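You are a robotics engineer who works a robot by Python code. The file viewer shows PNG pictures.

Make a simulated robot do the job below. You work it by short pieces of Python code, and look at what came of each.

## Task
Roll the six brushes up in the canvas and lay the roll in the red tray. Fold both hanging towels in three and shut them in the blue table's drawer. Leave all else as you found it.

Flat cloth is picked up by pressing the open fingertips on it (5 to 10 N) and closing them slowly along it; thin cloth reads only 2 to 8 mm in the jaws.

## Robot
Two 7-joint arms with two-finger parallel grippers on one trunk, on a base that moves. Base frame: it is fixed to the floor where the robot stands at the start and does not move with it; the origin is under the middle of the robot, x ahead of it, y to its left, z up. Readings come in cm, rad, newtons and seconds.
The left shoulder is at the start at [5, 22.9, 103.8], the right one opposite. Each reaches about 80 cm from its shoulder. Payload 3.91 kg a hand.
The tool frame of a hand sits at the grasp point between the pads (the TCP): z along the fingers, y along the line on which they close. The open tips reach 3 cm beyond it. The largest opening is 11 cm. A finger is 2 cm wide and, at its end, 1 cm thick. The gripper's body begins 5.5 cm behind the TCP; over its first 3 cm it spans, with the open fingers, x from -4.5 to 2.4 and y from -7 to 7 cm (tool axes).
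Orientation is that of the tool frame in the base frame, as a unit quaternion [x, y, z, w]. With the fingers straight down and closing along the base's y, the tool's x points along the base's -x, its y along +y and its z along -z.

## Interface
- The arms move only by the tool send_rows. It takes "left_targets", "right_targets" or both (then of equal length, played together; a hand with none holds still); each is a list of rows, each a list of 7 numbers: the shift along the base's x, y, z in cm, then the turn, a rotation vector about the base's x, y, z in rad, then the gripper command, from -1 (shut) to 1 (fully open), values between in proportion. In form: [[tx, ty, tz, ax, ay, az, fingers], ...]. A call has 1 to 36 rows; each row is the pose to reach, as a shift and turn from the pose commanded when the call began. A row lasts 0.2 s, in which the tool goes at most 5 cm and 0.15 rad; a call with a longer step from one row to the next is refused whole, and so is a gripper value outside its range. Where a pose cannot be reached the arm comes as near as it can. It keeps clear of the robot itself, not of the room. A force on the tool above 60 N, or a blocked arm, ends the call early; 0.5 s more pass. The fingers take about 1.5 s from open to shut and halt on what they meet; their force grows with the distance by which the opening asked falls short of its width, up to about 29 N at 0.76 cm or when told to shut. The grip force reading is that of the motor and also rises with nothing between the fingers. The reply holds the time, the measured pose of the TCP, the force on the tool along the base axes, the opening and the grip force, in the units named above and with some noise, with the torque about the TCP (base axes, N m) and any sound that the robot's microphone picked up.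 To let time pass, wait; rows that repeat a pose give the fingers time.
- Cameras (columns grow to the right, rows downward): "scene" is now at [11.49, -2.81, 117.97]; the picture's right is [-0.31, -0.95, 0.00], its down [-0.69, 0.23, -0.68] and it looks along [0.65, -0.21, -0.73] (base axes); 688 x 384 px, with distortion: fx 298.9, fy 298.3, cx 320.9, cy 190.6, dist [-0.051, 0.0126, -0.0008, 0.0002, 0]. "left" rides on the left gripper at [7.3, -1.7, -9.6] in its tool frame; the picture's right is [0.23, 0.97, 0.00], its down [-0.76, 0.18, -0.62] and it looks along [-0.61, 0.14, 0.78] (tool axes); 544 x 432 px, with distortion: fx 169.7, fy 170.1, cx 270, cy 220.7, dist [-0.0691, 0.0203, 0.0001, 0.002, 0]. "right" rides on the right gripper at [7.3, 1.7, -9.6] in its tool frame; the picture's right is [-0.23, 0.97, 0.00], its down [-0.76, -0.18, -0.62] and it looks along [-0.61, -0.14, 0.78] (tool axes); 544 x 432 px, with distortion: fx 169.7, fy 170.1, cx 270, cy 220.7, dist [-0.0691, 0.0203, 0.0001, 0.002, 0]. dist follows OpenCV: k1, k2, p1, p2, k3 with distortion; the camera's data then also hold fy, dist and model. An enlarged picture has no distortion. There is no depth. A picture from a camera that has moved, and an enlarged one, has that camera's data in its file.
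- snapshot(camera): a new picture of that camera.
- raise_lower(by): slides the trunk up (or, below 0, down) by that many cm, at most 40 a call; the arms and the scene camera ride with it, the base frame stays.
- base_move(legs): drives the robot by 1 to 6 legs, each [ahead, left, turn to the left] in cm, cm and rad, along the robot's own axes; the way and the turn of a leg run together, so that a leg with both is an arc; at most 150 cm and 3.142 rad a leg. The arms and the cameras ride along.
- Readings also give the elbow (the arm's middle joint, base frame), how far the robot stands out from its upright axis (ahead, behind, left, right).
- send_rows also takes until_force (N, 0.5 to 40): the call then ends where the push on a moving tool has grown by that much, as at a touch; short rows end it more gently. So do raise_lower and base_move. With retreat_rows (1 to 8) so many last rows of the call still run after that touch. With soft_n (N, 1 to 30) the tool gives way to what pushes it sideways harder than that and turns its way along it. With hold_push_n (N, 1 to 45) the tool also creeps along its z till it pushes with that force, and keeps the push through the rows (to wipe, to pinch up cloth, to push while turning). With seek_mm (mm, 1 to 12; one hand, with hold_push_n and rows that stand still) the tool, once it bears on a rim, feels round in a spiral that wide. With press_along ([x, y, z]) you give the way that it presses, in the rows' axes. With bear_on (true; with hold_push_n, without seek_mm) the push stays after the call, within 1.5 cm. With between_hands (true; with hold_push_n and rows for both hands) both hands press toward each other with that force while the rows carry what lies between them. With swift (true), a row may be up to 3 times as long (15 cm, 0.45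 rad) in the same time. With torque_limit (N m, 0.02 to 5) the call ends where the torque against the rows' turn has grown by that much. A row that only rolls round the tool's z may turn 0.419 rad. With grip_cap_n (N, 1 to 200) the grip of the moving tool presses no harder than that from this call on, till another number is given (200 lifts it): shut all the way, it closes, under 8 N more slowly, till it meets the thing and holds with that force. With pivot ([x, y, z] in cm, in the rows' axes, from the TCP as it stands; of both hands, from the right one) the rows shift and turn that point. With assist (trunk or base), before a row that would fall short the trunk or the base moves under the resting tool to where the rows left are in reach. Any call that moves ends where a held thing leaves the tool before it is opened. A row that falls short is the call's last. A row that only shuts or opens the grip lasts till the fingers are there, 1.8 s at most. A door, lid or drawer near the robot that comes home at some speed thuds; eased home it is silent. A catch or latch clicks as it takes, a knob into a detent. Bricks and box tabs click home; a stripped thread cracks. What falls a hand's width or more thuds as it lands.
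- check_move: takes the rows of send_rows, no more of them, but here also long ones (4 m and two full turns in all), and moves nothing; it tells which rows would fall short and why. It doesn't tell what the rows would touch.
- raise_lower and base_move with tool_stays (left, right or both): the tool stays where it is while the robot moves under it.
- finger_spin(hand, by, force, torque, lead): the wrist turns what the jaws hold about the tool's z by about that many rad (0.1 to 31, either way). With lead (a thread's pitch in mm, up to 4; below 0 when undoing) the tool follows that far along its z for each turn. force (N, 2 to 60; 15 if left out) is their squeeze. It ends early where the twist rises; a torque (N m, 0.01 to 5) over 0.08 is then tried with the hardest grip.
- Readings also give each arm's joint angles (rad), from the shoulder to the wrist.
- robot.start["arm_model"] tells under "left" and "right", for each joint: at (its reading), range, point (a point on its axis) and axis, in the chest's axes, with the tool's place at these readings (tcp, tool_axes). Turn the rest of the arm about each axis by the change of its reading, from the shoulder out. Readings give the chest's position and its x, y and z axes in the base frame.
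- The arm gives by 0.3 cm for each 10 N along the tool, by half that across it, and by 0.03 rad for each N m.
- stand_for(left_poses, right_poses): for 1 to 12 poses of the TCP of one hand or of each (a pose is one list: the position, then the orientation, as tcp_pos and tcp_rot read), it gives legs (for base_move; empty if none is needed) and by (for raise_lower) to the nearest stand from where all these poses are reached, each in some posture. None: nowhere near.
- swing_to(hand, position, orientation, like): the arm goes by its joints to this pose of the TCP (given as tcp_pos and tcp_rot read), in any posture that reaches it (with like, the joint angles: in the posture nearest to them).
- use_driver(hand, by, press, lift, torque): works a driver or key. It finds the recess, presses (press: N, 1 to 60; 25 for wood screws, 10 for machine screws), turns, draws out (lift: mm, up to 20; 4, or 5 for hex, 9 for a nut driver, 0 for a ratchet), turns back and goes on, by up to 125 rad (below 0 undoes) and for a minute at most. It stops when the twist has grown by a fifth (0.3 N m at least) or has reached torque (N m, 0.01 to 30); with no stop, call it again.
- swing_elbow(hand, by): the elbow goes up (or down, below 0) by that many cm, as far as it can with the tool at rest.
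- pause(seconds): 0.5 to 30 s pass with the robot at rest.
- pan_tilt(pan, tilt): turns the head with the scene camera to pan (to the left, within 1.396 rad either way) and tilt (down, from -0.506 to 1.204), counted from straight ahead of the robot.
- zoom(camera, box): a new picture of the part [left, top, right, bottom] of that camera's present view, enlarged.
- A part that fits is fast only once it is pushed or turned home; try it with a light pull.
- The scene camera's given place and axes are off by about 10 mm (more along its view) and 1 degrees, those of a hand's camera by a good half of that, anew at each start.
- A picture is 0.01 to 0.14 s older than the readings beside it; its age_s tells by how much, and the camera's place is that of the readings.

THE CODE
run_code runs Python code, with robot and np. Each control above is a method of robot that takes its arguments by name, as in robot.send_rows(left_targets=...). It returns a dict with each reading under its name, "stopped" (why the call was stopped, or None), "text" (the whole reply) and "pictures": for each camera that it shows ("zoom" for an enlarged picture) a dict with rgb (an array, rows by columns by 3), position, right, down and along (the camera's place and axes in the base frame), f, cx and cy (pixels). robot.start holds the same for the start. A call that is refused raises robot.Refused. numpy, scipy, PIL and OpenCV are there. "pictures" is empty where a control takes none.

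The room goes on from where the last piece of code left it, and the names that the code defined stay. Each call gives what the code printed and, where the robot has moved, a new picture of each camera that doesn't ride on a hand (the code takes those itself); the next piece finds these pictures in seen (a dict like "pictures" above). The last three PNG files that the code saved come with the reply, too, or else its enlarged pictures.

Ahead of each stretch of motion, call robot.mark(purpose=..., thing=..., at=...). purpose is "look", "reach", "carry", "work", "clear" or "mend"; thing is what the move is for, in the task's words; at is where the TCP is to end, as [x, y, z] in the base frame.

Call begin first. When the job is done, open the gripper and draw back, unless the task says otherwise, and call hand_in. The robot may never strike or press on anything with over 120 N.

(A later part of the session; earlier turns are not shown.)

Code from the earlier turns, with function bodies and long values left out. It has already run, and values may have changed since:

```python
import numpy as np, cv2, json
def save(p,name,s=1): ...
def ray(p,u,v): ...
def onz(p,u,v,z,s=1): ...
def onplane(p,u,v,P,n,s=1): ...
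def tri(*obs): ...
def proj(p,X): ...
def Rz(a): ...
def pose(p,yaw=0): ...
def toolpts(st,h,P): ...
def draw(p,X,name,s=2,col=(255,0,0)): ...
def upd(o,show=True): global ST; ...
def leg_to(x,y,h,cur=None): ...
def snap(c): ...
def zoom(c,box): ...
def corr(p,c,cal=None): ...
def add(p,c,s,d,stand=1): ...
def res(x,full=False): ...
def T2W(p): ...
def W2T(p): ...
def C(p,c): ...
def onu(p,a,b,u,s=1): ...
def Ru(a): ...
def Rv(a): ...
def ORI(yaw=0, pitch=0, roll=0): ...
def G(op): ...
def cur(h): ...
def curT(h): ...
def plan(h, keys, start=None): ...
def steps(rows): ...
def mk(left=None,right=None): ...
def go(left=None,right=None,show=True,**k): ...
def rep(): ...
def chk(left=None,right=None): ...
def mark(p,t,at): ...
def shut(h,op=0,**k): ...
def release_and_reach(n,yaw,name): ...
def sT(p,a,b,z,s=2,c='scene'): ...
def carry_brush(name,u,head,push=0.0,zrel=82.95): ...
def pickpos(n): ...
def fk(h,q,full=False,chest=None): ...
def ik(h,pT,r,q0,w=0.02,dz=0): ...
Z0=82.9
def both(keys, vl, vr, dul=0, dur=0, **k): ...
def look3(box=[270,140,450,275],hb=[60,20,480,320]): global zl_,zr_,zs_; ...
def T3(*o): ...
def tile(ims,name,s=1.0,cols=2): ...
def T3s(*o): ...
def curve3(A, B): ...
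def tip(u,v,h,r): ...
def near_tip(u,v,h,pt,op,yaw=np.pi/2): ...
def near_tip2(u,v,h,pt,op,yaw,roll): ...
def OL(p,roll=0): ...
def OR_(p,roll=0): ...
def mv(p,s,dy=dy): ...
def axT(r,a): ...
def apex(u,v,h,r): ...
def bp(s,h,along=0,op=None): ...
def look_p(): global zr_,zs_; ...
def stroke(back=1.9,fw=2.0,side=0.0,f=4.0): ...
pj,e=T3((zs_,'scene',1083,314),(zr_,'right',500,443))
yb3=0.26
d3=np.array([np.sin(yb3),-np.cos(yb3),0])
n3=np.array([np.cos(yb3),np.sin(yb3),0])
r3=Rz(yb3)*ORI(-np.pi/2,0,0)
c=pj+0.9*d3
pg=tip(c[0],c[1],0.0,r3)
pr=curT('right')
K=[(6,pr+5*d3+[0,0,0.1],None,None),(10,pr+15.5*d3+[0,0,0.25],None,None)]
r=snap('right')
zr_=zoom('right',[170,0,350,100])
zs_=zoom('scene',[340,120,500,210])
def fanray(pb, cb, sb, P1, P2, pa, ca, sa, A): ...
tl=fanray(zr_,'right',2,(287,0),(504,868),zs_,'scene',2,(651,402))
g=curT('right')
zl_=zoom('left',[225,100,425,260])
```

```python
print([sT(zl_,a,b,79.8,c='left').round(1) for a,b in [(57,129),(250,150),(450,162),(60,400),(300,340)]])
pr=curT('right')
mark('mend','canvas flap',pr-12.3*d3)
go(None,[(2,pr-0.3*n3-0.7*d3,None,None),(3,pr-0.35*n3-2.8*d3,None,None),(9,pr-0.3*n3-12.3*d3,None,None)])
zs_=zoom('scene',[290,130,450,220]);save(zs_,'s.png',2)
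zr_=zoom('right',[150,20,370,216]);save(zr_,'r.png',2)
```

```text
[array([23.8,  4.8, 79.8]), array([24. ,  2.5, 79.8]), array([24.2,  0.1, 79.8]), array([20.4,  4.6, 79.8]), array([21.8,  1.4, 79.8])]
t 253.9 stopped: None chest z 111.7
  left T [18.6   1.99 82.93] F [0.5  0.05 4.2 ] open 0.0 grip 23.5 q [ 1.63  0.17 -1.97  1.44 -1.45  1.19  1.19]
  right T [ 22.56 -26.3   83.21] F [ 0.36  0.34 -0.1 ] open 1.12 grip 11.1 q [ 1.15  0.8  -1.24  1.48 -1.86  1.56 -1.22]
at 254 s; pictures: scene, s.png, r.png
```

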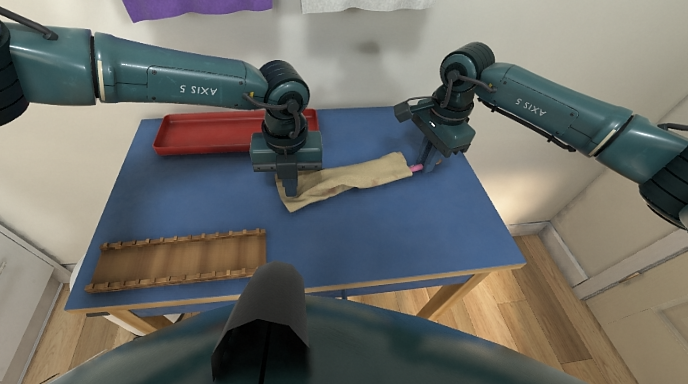

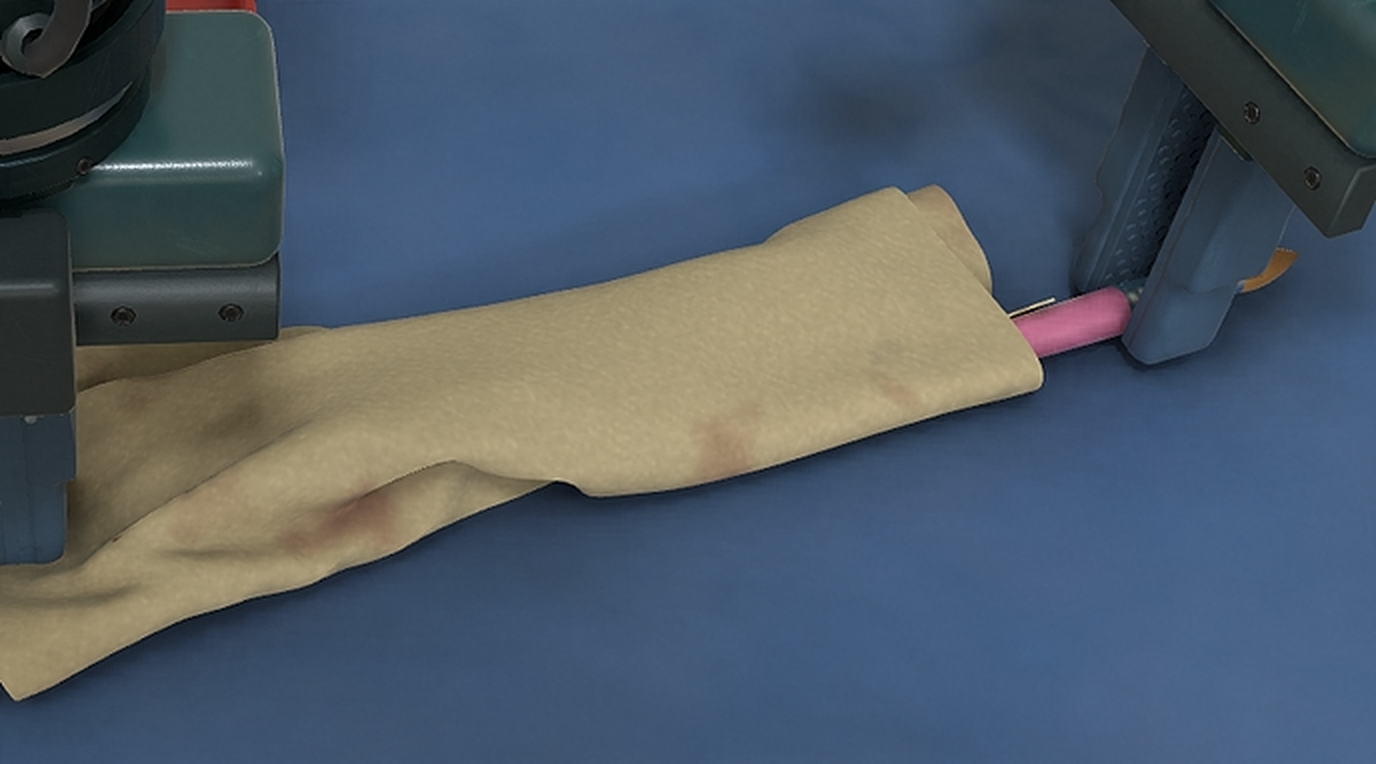

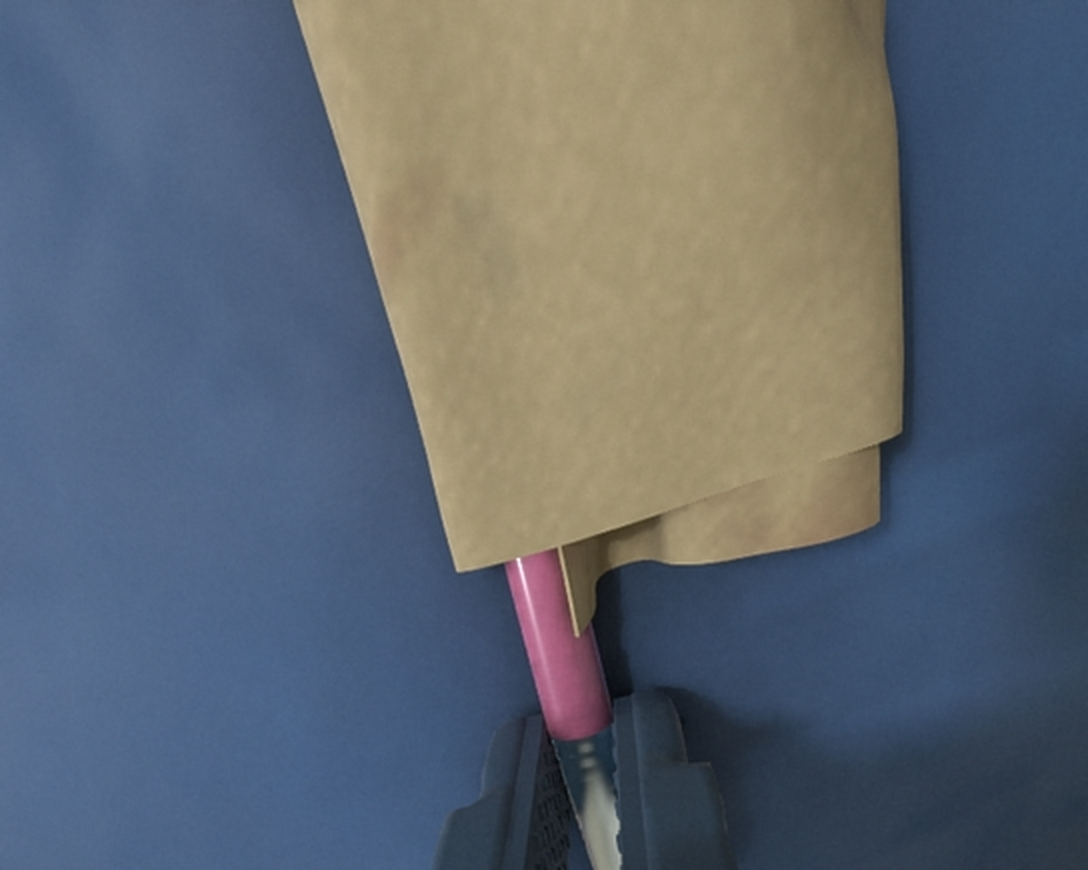

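```python
pl=curT('left');rl=ORI(np.pi)
pg=np.array([23.15,2.2,Z0+0.15])
go([(2,pl+[0.3,0,1.8],None,None),(4,pg+[0,0,1.6],rl,3.1),(3,pg,None,None)],None,show=False)
go([(4,None,None,None),(9,None,None,0)],None,hold_push_n=7)
zl_=zoom('left',[190,100,390,260]);save(zl_,'l.png',2)
zs_=zoom('scene',[250,130,450,242]);save(zs_,'s.png',2)
```

```text
t 264.9 stopped: None chest z 111.7
  left T [23.23  2.14 82.84] F [-0.35 -0.44  7.4 ] open 0.21 grip 12.0 q [ 1.59  0.11 -1.95  1.2  -1.41  1.23  1.07]
  right T [ 22.55 -26.3   83.24] F [ 0.4   0.04 -0.1 ] open 1.12 grip 11.4 q [ 1.15  0.8  -1.24  1.48 -1.86  1.56 -1.22]
at 265 s; pictures: scene, l.png, s.png
```

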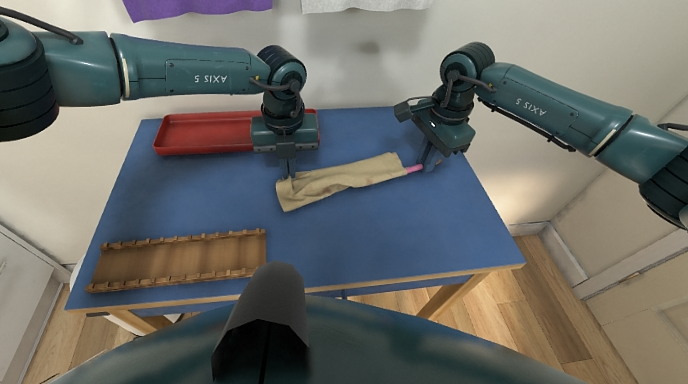

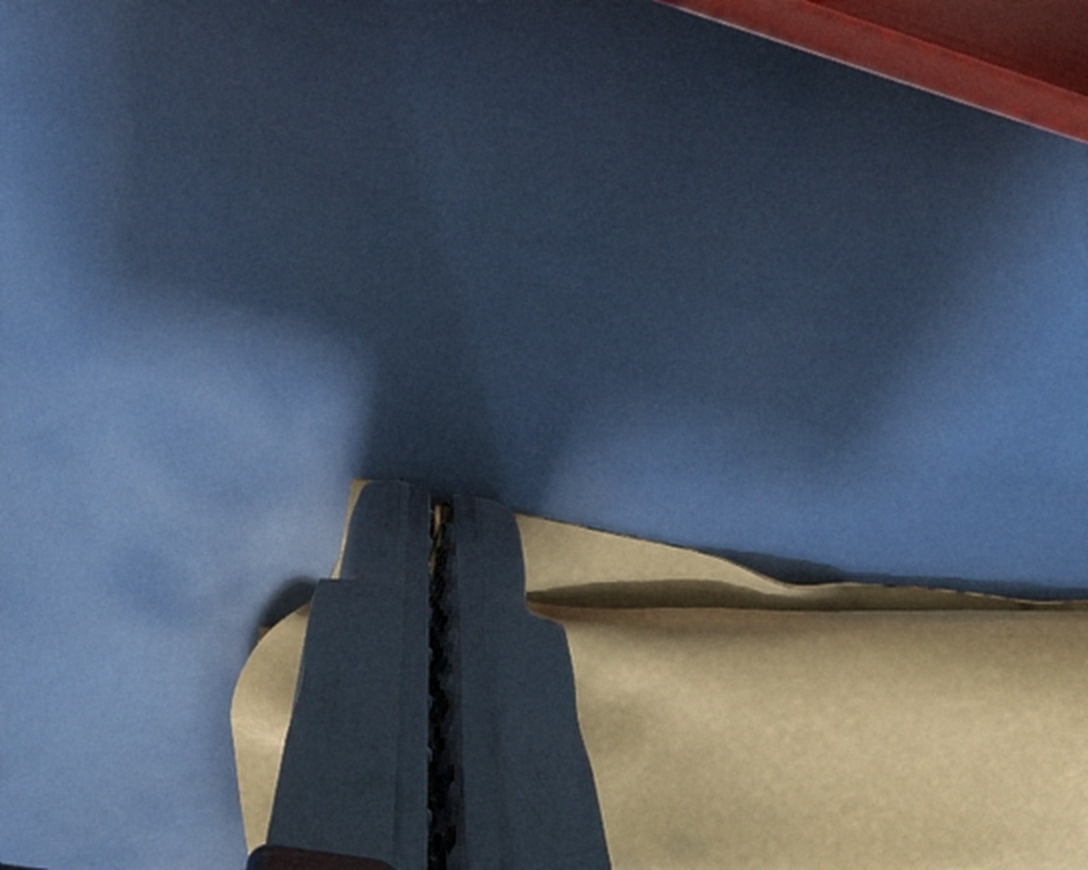

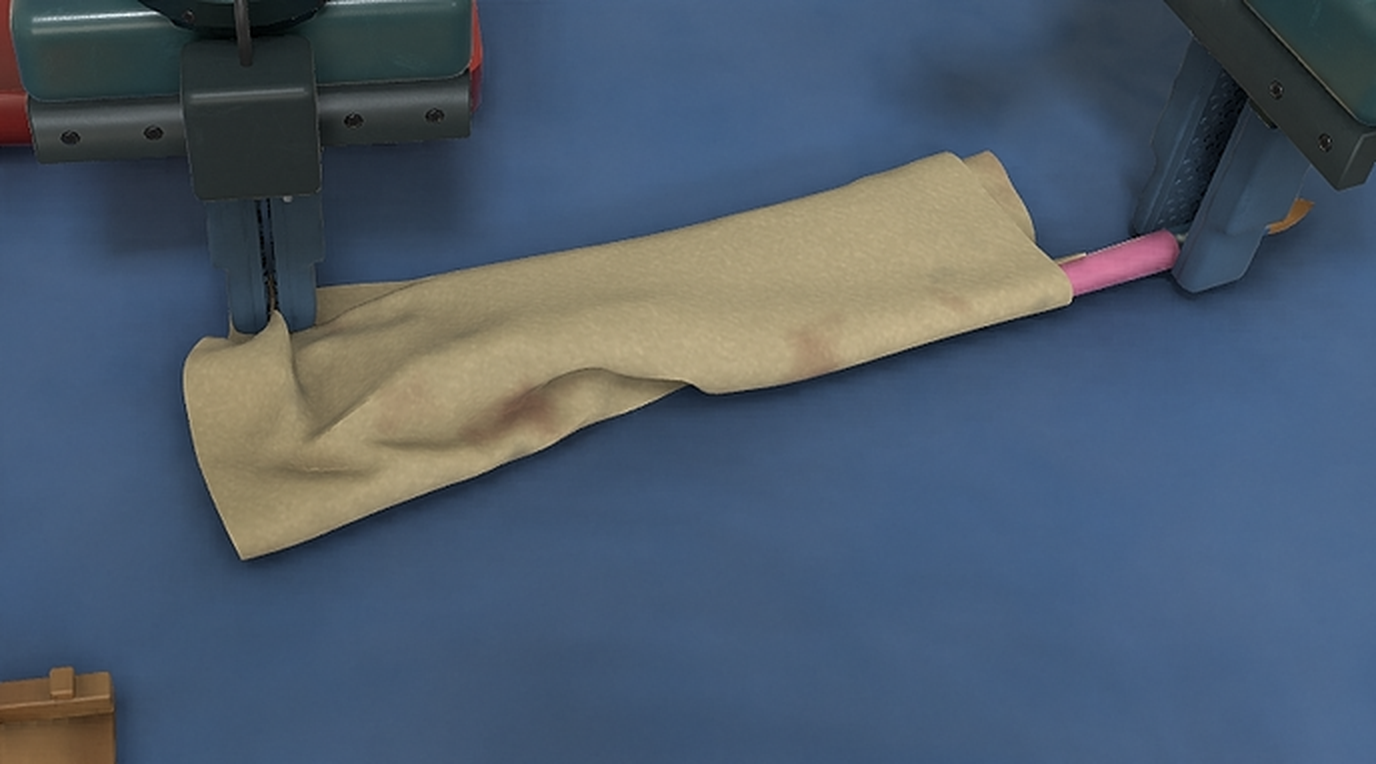

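```python
pl=curT('left');pr=curT('right')-1.0*d3
L=[(4,pl+[0,0,3.2],None,None),(6,pl+[-2.5,-0.8,7.0],None,None),(5,pl+[-6,-1.6,8.5],None,None)]
Rr=[(4,pr+[0,0,1.6]-0.2*n3,None,None),(6,pr+[0,0,4.8]-1.0*n3,None,None),(5,pr+[0,0,7.0]-2.2*n3,None,None)]
go(L,Rr)
zl_=zoom('left',[190,60,544,340]);save(zl_,'l.png',2)
zr_=zoom('right',[100,0,420,256]);save(zr_,'r.png',2)
zs_=zoom('scene',[250,110,470,233]);save(zs_,'s.png',2)
```

```text
t 268.4 stopped: None chest z 111.7
  left T [17.21  0.66 91.03] F [ 0.11 -0.09 -0.5 ] open 0.21 grip 11.9 q [ 1.76  0.18 -1.87  1.5  -1.35  1.33  1.29]
  right T [ 20.22 -25.92  90.14] F [ 0.36  0.34 -0.3 ] open 1.12 grip 11.0 q [ 1.24  0.87 -1.19  1.64 -1.78  1.71 -1.13]
at 268 s; pictures: scene, l.png, r.png, s.png
```

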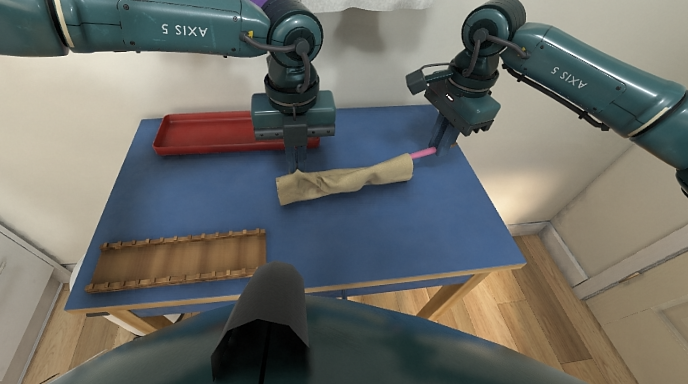

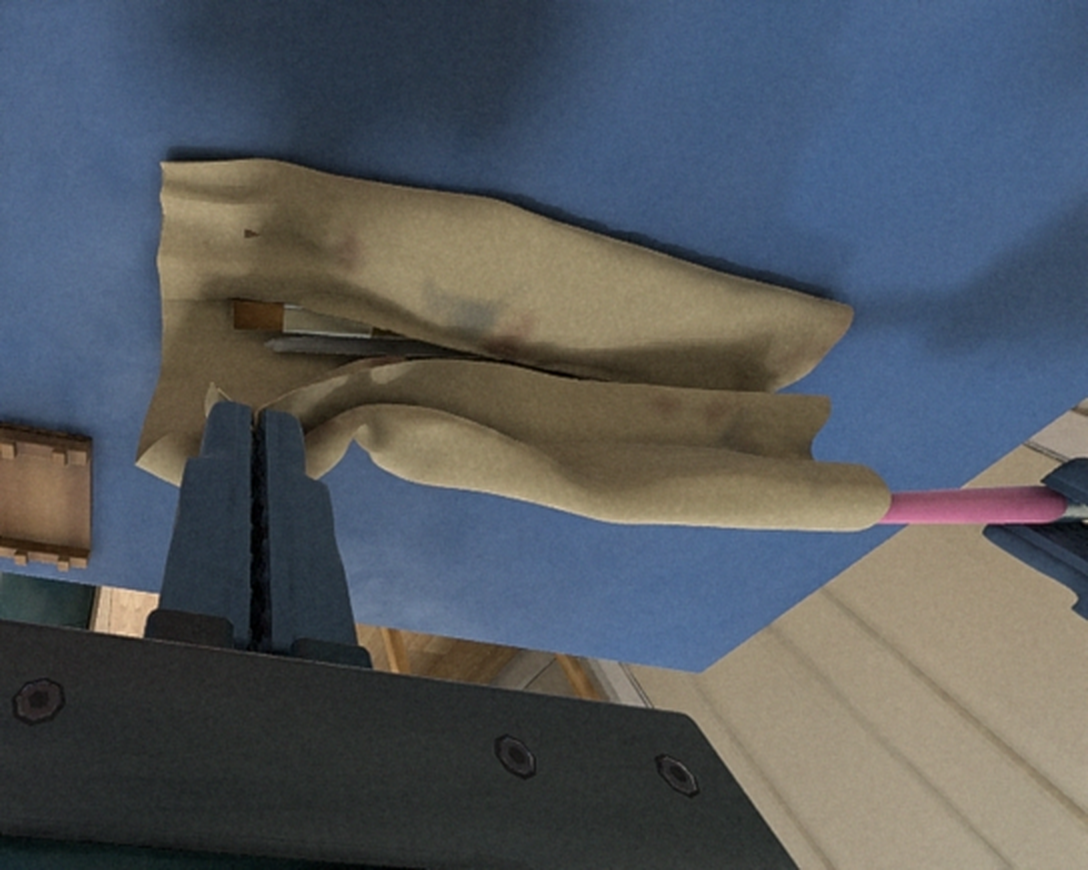

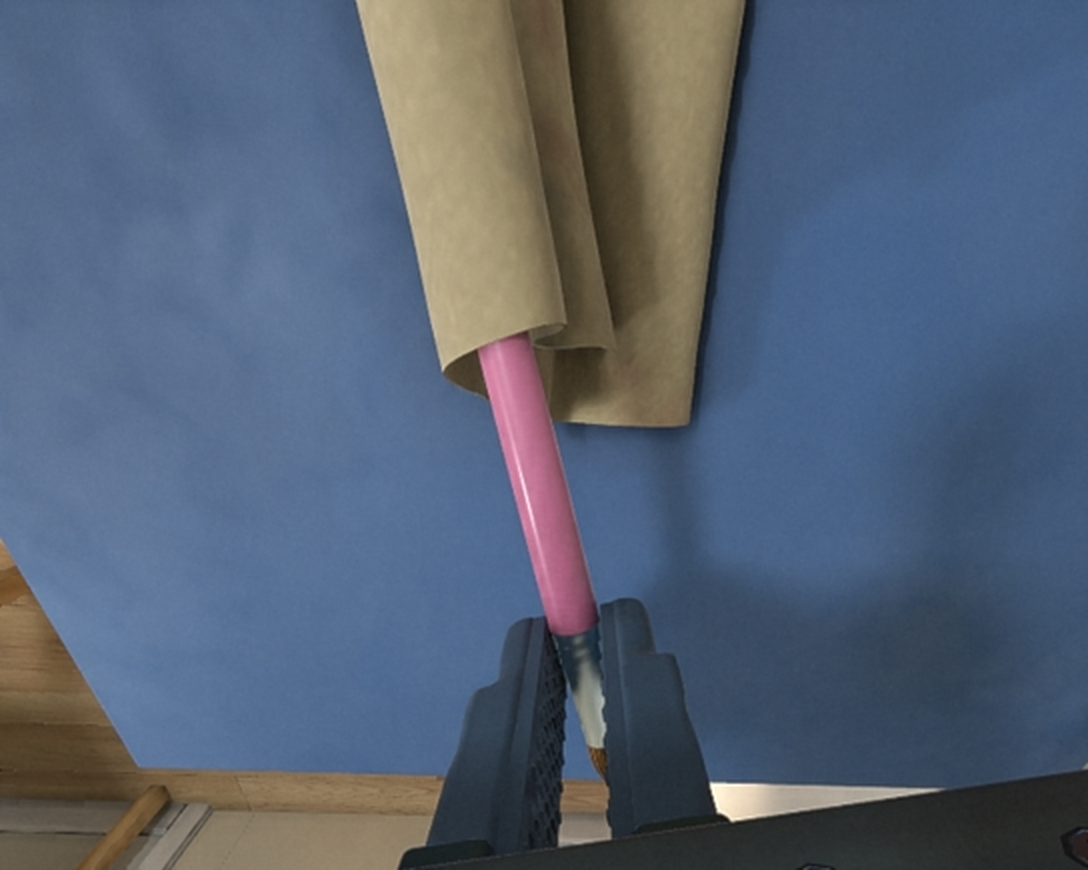

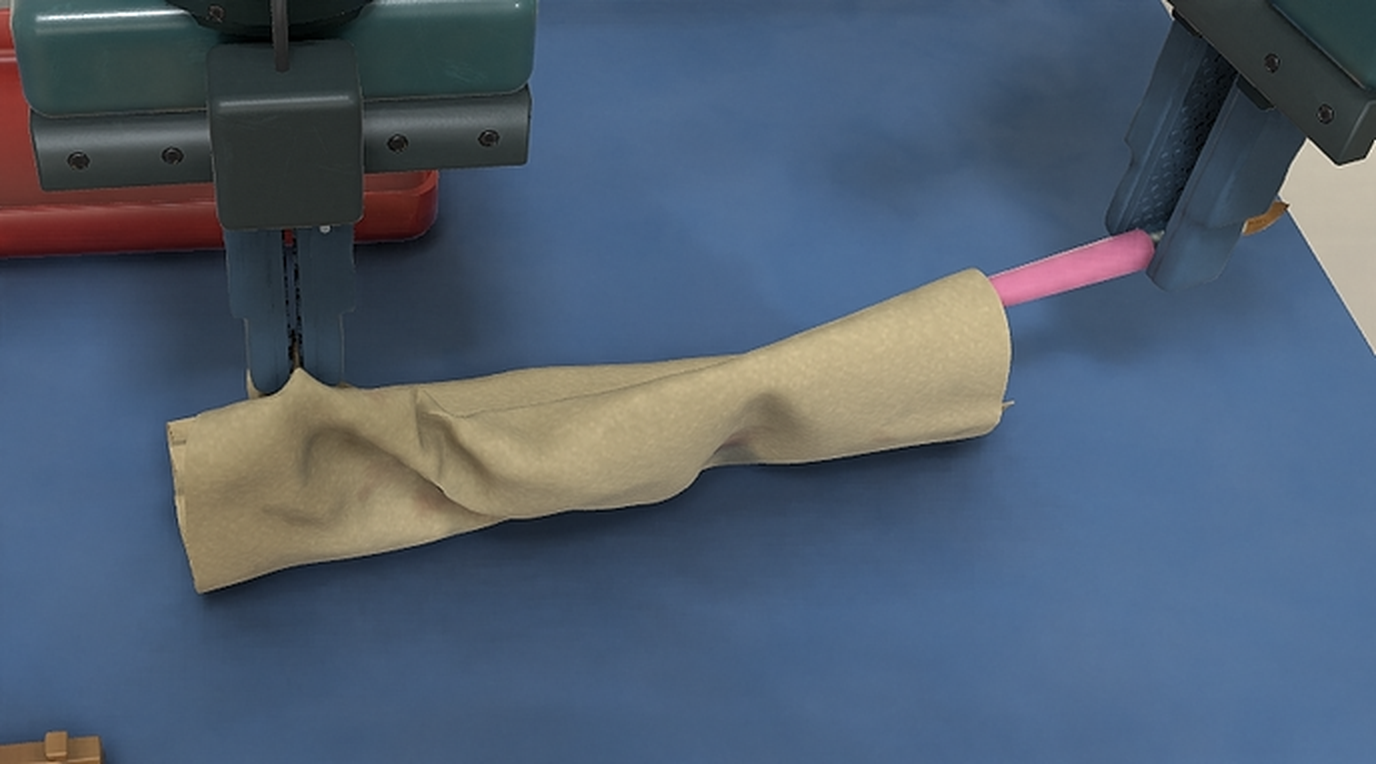

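```python
print([sT(zs_,a,b,80.0).round(1) for a,b in [(200,594),(500,520),(800,463),(995,432)]])
pl=curT('left');pr=curT('right')
yn=0.13;dn=np.array([np.sin(yn),-np.cos(yn),0]);nn=np.array([np.cos(yn),np.sin(yn),0]);rn=Rz(yn)*ORI(-np.pi/2)
L=[(5,[13.5,0.6,92.0],None,None),(5,[9.0,0.3,90.5],None,None),(6,[5.0,0.0,86.5],None,None),(5,[3.6,-0.2,84.2],None,None)]
Rr=[(5,[16.5,-24.2,92.8],rn,None),(5,[12.0,-24.6,91.0],None,None),(6,[7.5,-25.2,87.0],None,None),(5,[4.5,-25.6,84.6],None,None)]
chk(L,Rr)
```

```text
[array([15.6,  3.8, 80. ]), array([17.6, -5.5, 80. ]), array([ 19. , -15.5,  80. ]), array([ 19.7, -22.2,  80. ])]
left_targets 21 (np.float64(1.05), np.float64(0.0))
right_targets 21 (np.float64(1.3), np.float64(0.026))
every row is in reach
at 268 s; pictures: scene
```

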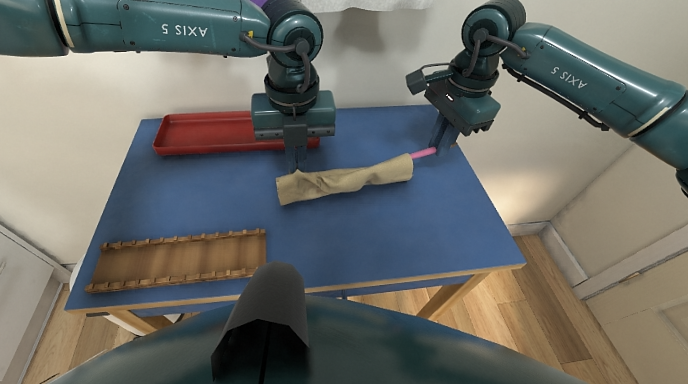

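```python
Rr=[(5,[17.2,-24.2,93.0],rn,None),(5,[13.0,-24.6,91.8],None,None),(6,[8.5,-25.2,88.0],None,None)]
go(L[:3],Rr)
zl_=zoom('left',[190,0,544,280]);save(zl_,'l.png',2)
zr_=zoom('right',[130,0,450,256]);save(zr_,'r.png',2)
zs_=zoom('scene',[240,130,490,270]);save(zs_,'s.png',2)
```

```text
t 272.0 stopped: None chest z 111.73
  left T [ 5.03  0.01 86.48] F [ 0.32 -0.17 -0.2 ] open 0.21 grip 11.1 q [ 1.76  0.16 -1.95  1.92 -1.5   1.19  1.72]
  right T [  8.56 -25.23  88.  ] F [ 0.49  0.15 -0.4 ] open 1.12 grip 11.3 q [ 1.08  1.12 -1.17  2.12 -1.76  1.64 -0.77]
at 272 s; pictures: scene, l.png, r.png, s.png
```

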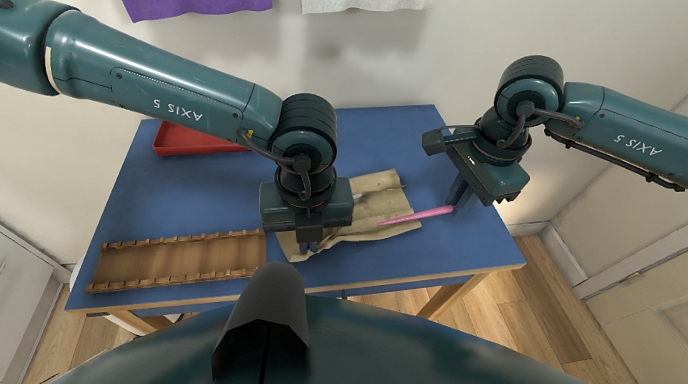

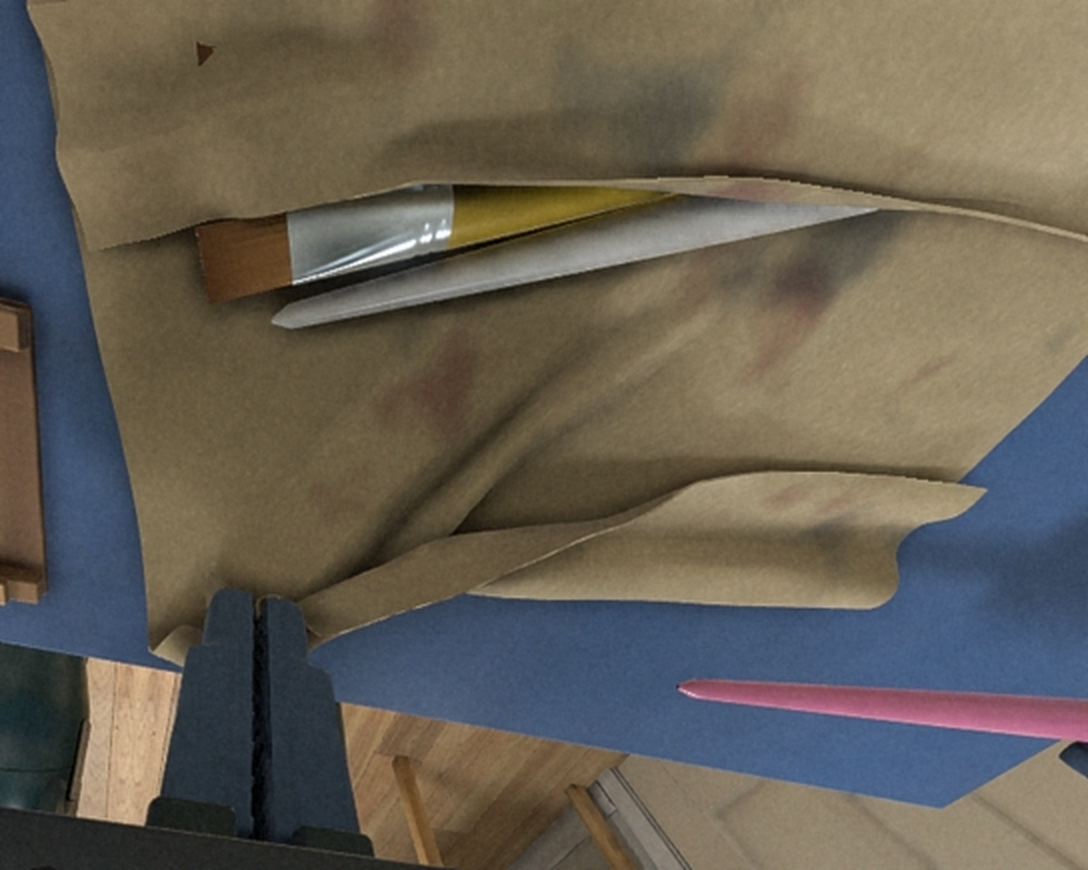

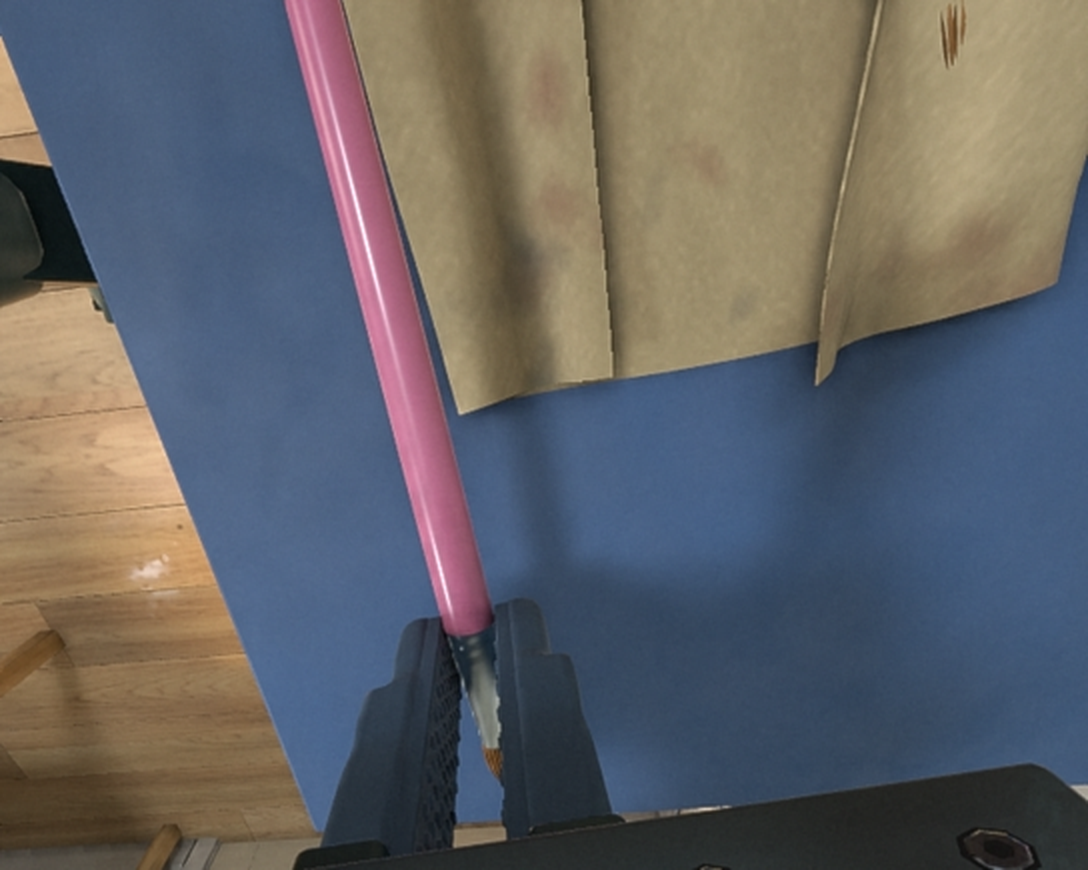

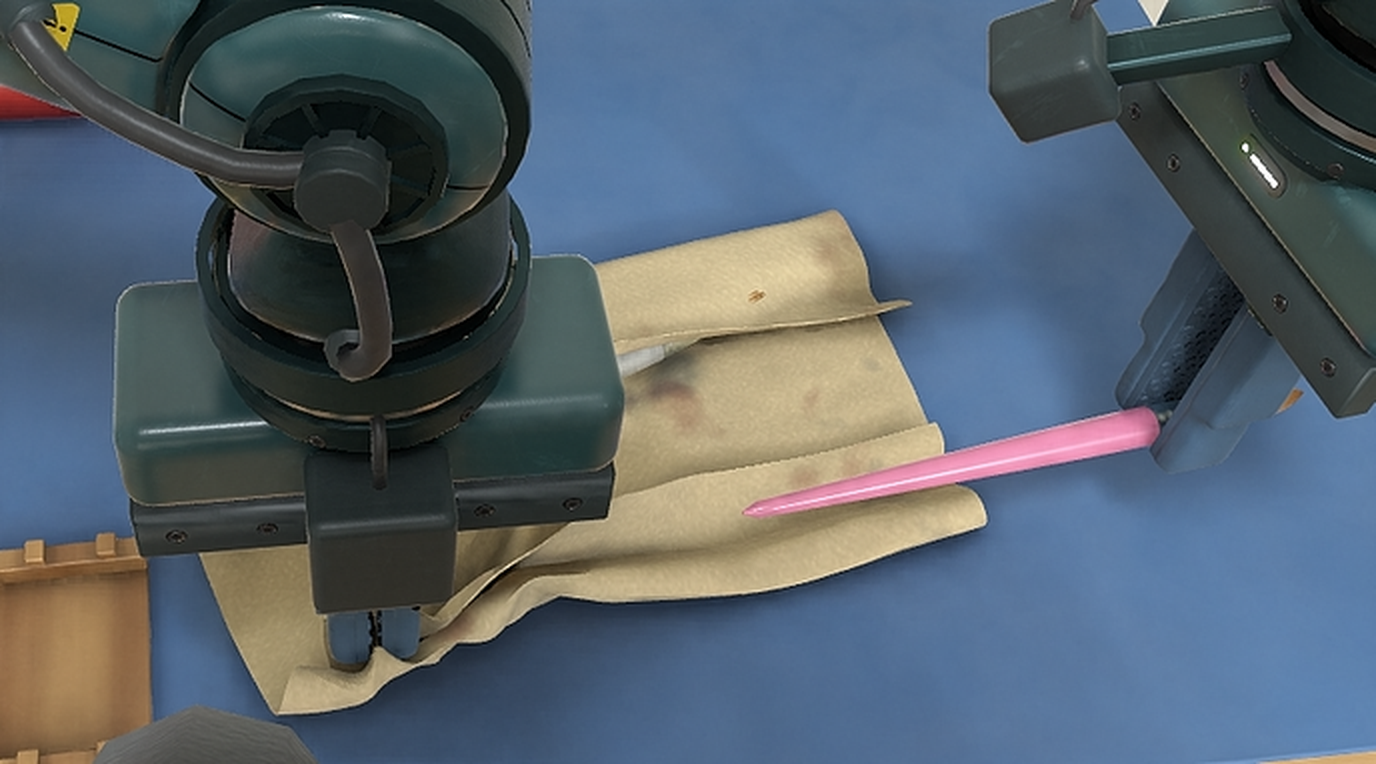

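```python
for n,(a,b,z) in dict(white_tail=(272,322,80.1),white_mid=(560,265,80.25),white_r=(800,205,80.3),yel_head=(203,265,80.2),yel_j=(452,215,80.4),A_l=(88,251,80.1),A_2=(420,181,81.2),A_3=(750,176,82),teal=(205,52,80.6),edge_l=(150,648,79.9)).items():
    print(n,sT(zl_,a,b,z,c='left').round(1))
for n,(a,b,z) in dict(A_r=(911,303,81.0),fold_r=(835,211,80.6),fold_m=(600,265,80.8),bris=(757,296,81),white=(640,360,80.4),Bedge_r=(937,423,80.3),Bfold_r=(986,518,80.5),Bfold_m=(700,600,80.3),base_r=(880,318,79.8)).items():
    print(n,sT(zs_,a,b,z).round(1))
print(T3((zs_,'scene',937,423),(zr_,'right',612,377)),T3((zs_,'scene',911,303),(zr_,'right',817,385)),T3((zs_,'scene',757,296),(zr_,'right',953,35)))
l=snap('left');save(l,'l.png',2)
```

```text
white_tail [11.5  0.8 80.1]
white_mid [14.  -5.3 80.2]
white_r [16.  -9.8 80.3]
yel_head [12.1  2.7 80.2]
yel_j [14.2 -2.5 80.4]
A_l [11.8  5.3 80.1]
A_2 [14.4 -1.5 81.2]
A_3 [15.7 -7.3 82. ]
teal [15.2  3.1 80.6]
edge_l [ 0.9  2.9 79.9]
A_r [ 17.4 -20.6  81. ]
fold_r [ 22.4 -19.3  80.6]
fold_m [20.4 -9.8 80.8]
bris [ 18.2 -15.1  81. ]
white [ 16.2 -10.5  80.4]
Bedge_r [ 12.6 -20.2  80.3]
Bfold_r [  8.6 -20.6  80.5]
Bfold_m [  6.6 -10.6  80.3]
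base_r [ 17.7 -19.8  79.8]
(array([ 12.32, -20.2 ,  80.56]), 0.12) (array([ 17.41, -20.81,  80.73]), 0.16) (array([ 18.56, -15.41,  80.31]), 0.16)
at 272 s; pictures: l.png
```

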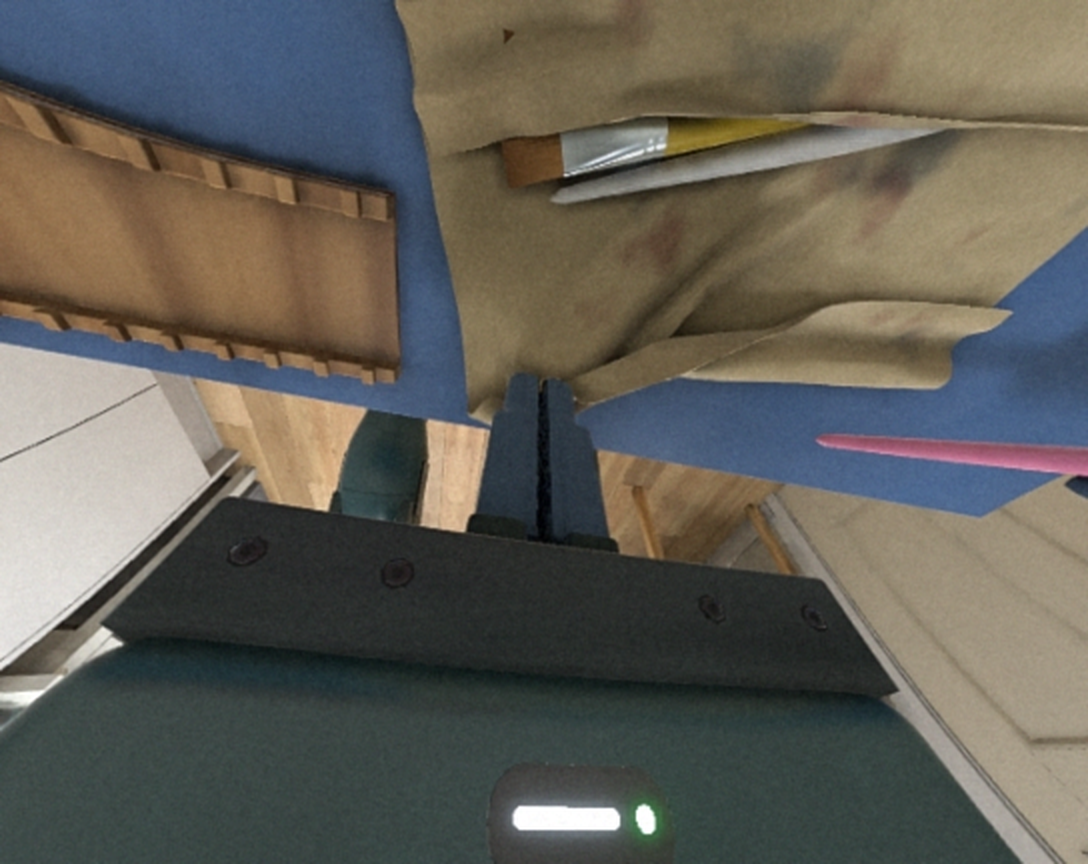

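```python
yp=0.29;rp=Rz(yp)*ORI(-np.pi/2);dp=np.array([np.sin(yp),-np.cos(yp),0]);npk=np.array([np.cos(yp),np.sin(yp),0])
pg=tip(14.15,-13.15,0.15,rp)
mark('mend','pink brush',pg)
go(None,[(7,pg+[-0.3,-0.8,3.2],rp,None),(4,pg,None,None)],show=False)
go(None,[(3,None,None,1.9),(4,pg+[0,0,4.0],None,None)])
zl_=zoom('left',[190,0,544,280]);save(zl_,'l.png',2)
zr_=zoom('right',[130,0,450,256]);save(zr_,'r.png',2)
zs_=zoom('scene',[240,130,490,270]);save(zs_,'s.png',2)
```

```text
t 276.9 stopped: None chest z 111.73
  left T [ 5.03 -0.   86.5 ] F [ 0.52 -0.14 -0.2 ] open 0.21 grip 11.9 q [ 1.76  0.16 -1.95  1.92 -1.5   1.19  1.72]
  right T [ 14.21 -13.24  87.1 ] F [ 0.38  0.24 -0.2 ] open 1.92 grip 0.1 q [ 1.16  0.68 -1.25  1.88 -1.86  1.72 -0.74]
at 277 s; pictures: scene, l.png, r.png, s.png
```

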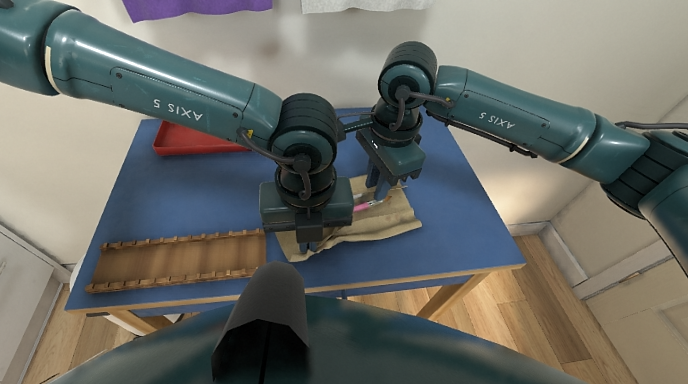

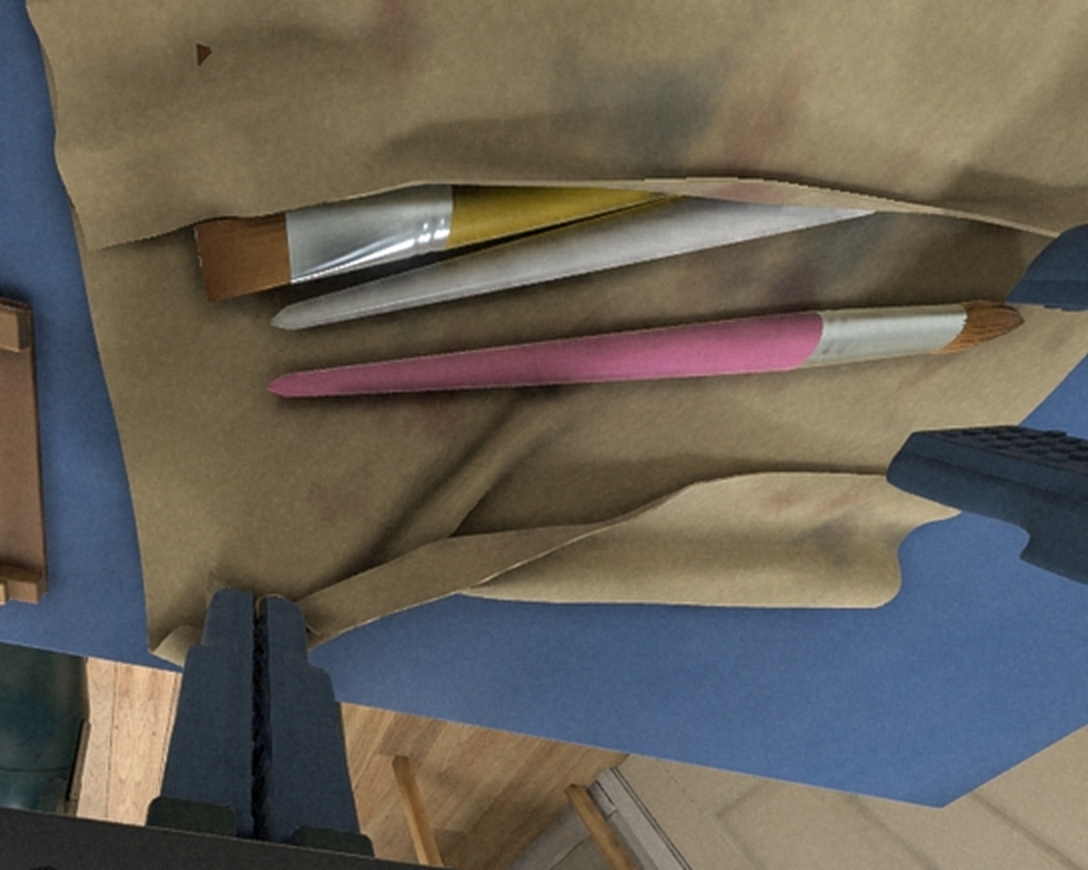

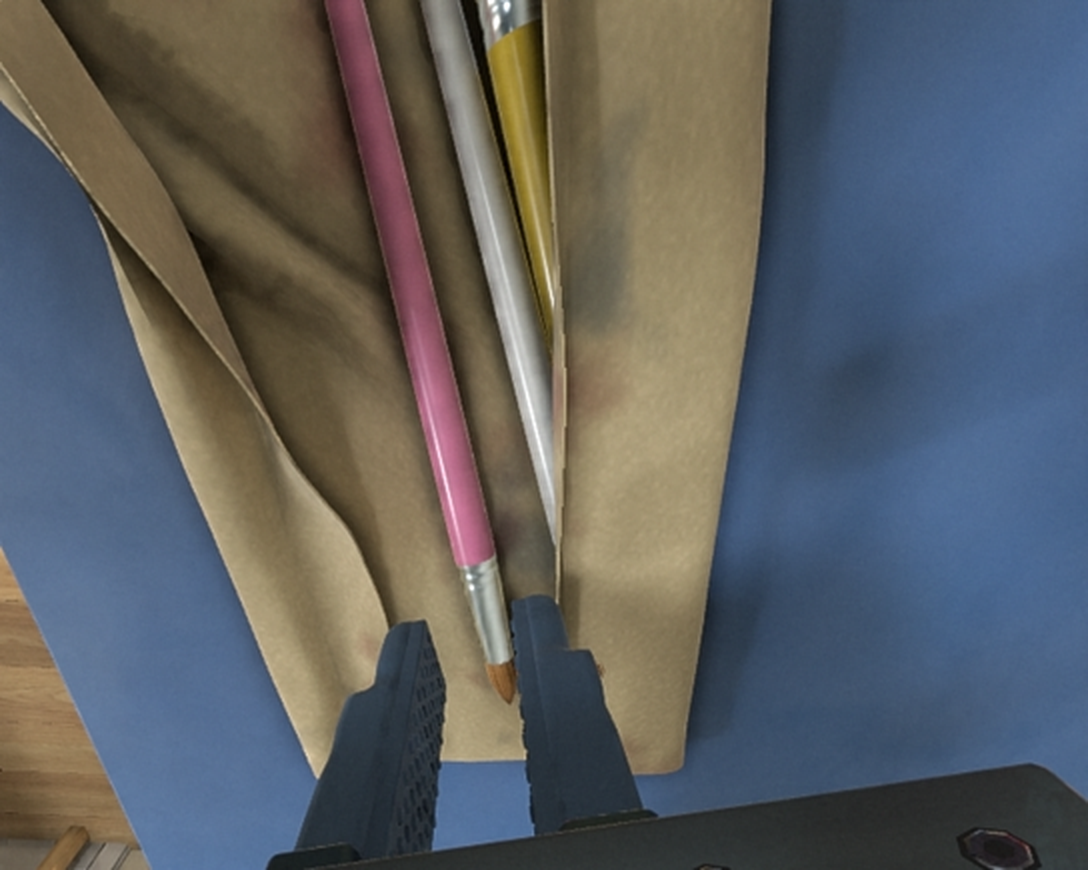

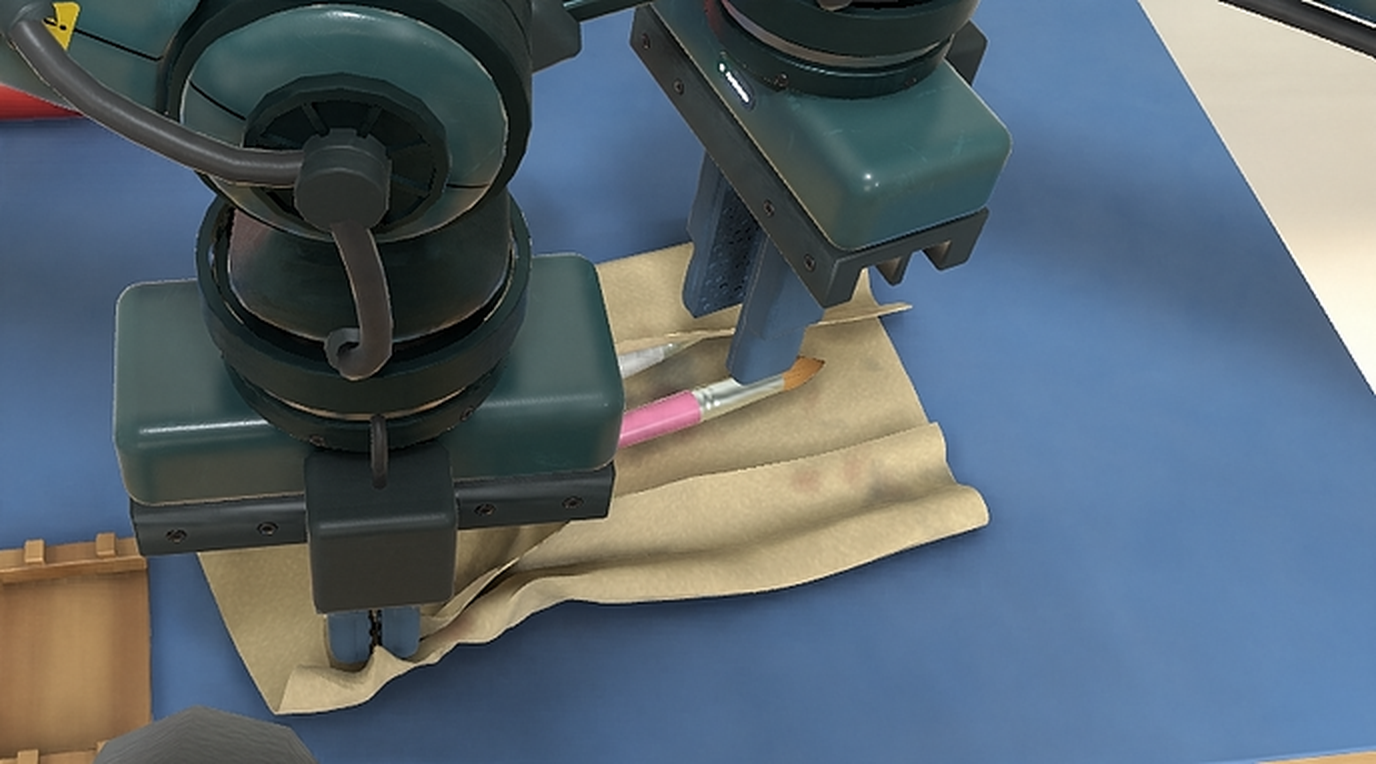

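```python
for n,(a,b,z) in dict(fold0=(770,0,80.6),fold1=(763,200,80.6),fold2=(735,400,80.6),fold3=(705,620,80.6),pink0=(345,0,80.2),pink1=(405,280,80.3),pinkj=(475,562,80.4),A0=(545,0,81.4),A1=(562,350,82),Bedge=(190,250,81.5),Bedge2=(280,430,80.8)).items():
    print(n,sT(zr_,a,b,z,c='right').round(1))
print(curve3((zr_,'right',2,[(545,0),(553,180),(562,350),(560,520)]),(zl_,'left',2,[(88,251),(200,222),(420,181),(600,181),(750,177),(900,205),(1050,235)])).round(1))
```

```text
fold0 [18.5 -2.2 80.6]
fold1 [19.4 -4.6 80.6]
fold2 [20.1 -7.9 80.6]
fold3 [ 21.2 -13.6  80.6]
pink0 [11.2 -2.6 80.2]
pink1 [12.2 -6.3 80.3]
pinkj [ 14.1 -12.3  80.4]
A0 [14.6 -2.7 81.4]
A1 [15.6 -7.2 82. ]
Bedge [ 8.1 -6.1 81.5]
Bedge2 [ 9.1 -9.3 80.8]
[[  14.7   -2.1   79.4    0. ]
 [  15.3   -4.3   78.3    0. ]
 [  16.1   -7.3   78.3    0. ]
 [-215.7  356.6 1409.4    0. ]]
at 277 s; pictures: none, as the robot has not moved
```

```python
ys=0.24;ns=np.array([np.cos(ys),np.sin(ys),0]);ds=np.array([np.sin(ys),-np.cos(ys),0]);rs=Rz(ys)*ORI(-np.pi/2,0,0.42)
c=np.array([15.4,-5.9,0])
pg=apex(c[0],c[1],0.3,rs)
K=[(8,pg+[0,0,3.2],rs,10.0),(4,pg,None,None)]
chk(None,K)
mark('mend','six brushes',pg)
go(None,K,show=False)
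go(None,[(12,pg+1.6*ns,None,4.9)],grip_cap_n=3)
def look_w():
    global zl_,zr_,zs_
    zl_=zoom('left',[190,0,544,280]);save(zl_,'l.png',2)
    zr_=zoom('right',[100,20,420,276]);save(zr_,'r.png',2)
    zs_=zoom('scene',[240,130,490,270]);save(zs_,'s.png',2)
look_w()
```

```text
right_targets 12 (np.float64(1.29), np.float64(0.053))
every row is in reach
t 288.0 stopped: None chest z 111.73
  left T [ 5.03 -0.   86.5 ] F [ 0.4   0.04 -0.3 ] open 0.21 grip 11.7 q [ 1.76  0.16 -1.95  1.92 -1.5   1.19  1.72]
  right T [17.03 -5.98 83.32] F [-0.11  0.09  0.4 ] open 5.65 grip 3.0 q [ 1.01  0.56 -1.15  1.62 -1.71  1.43 -0.9 ]
at 291 s; pictures: scene, l.png, r.png, s.png
```

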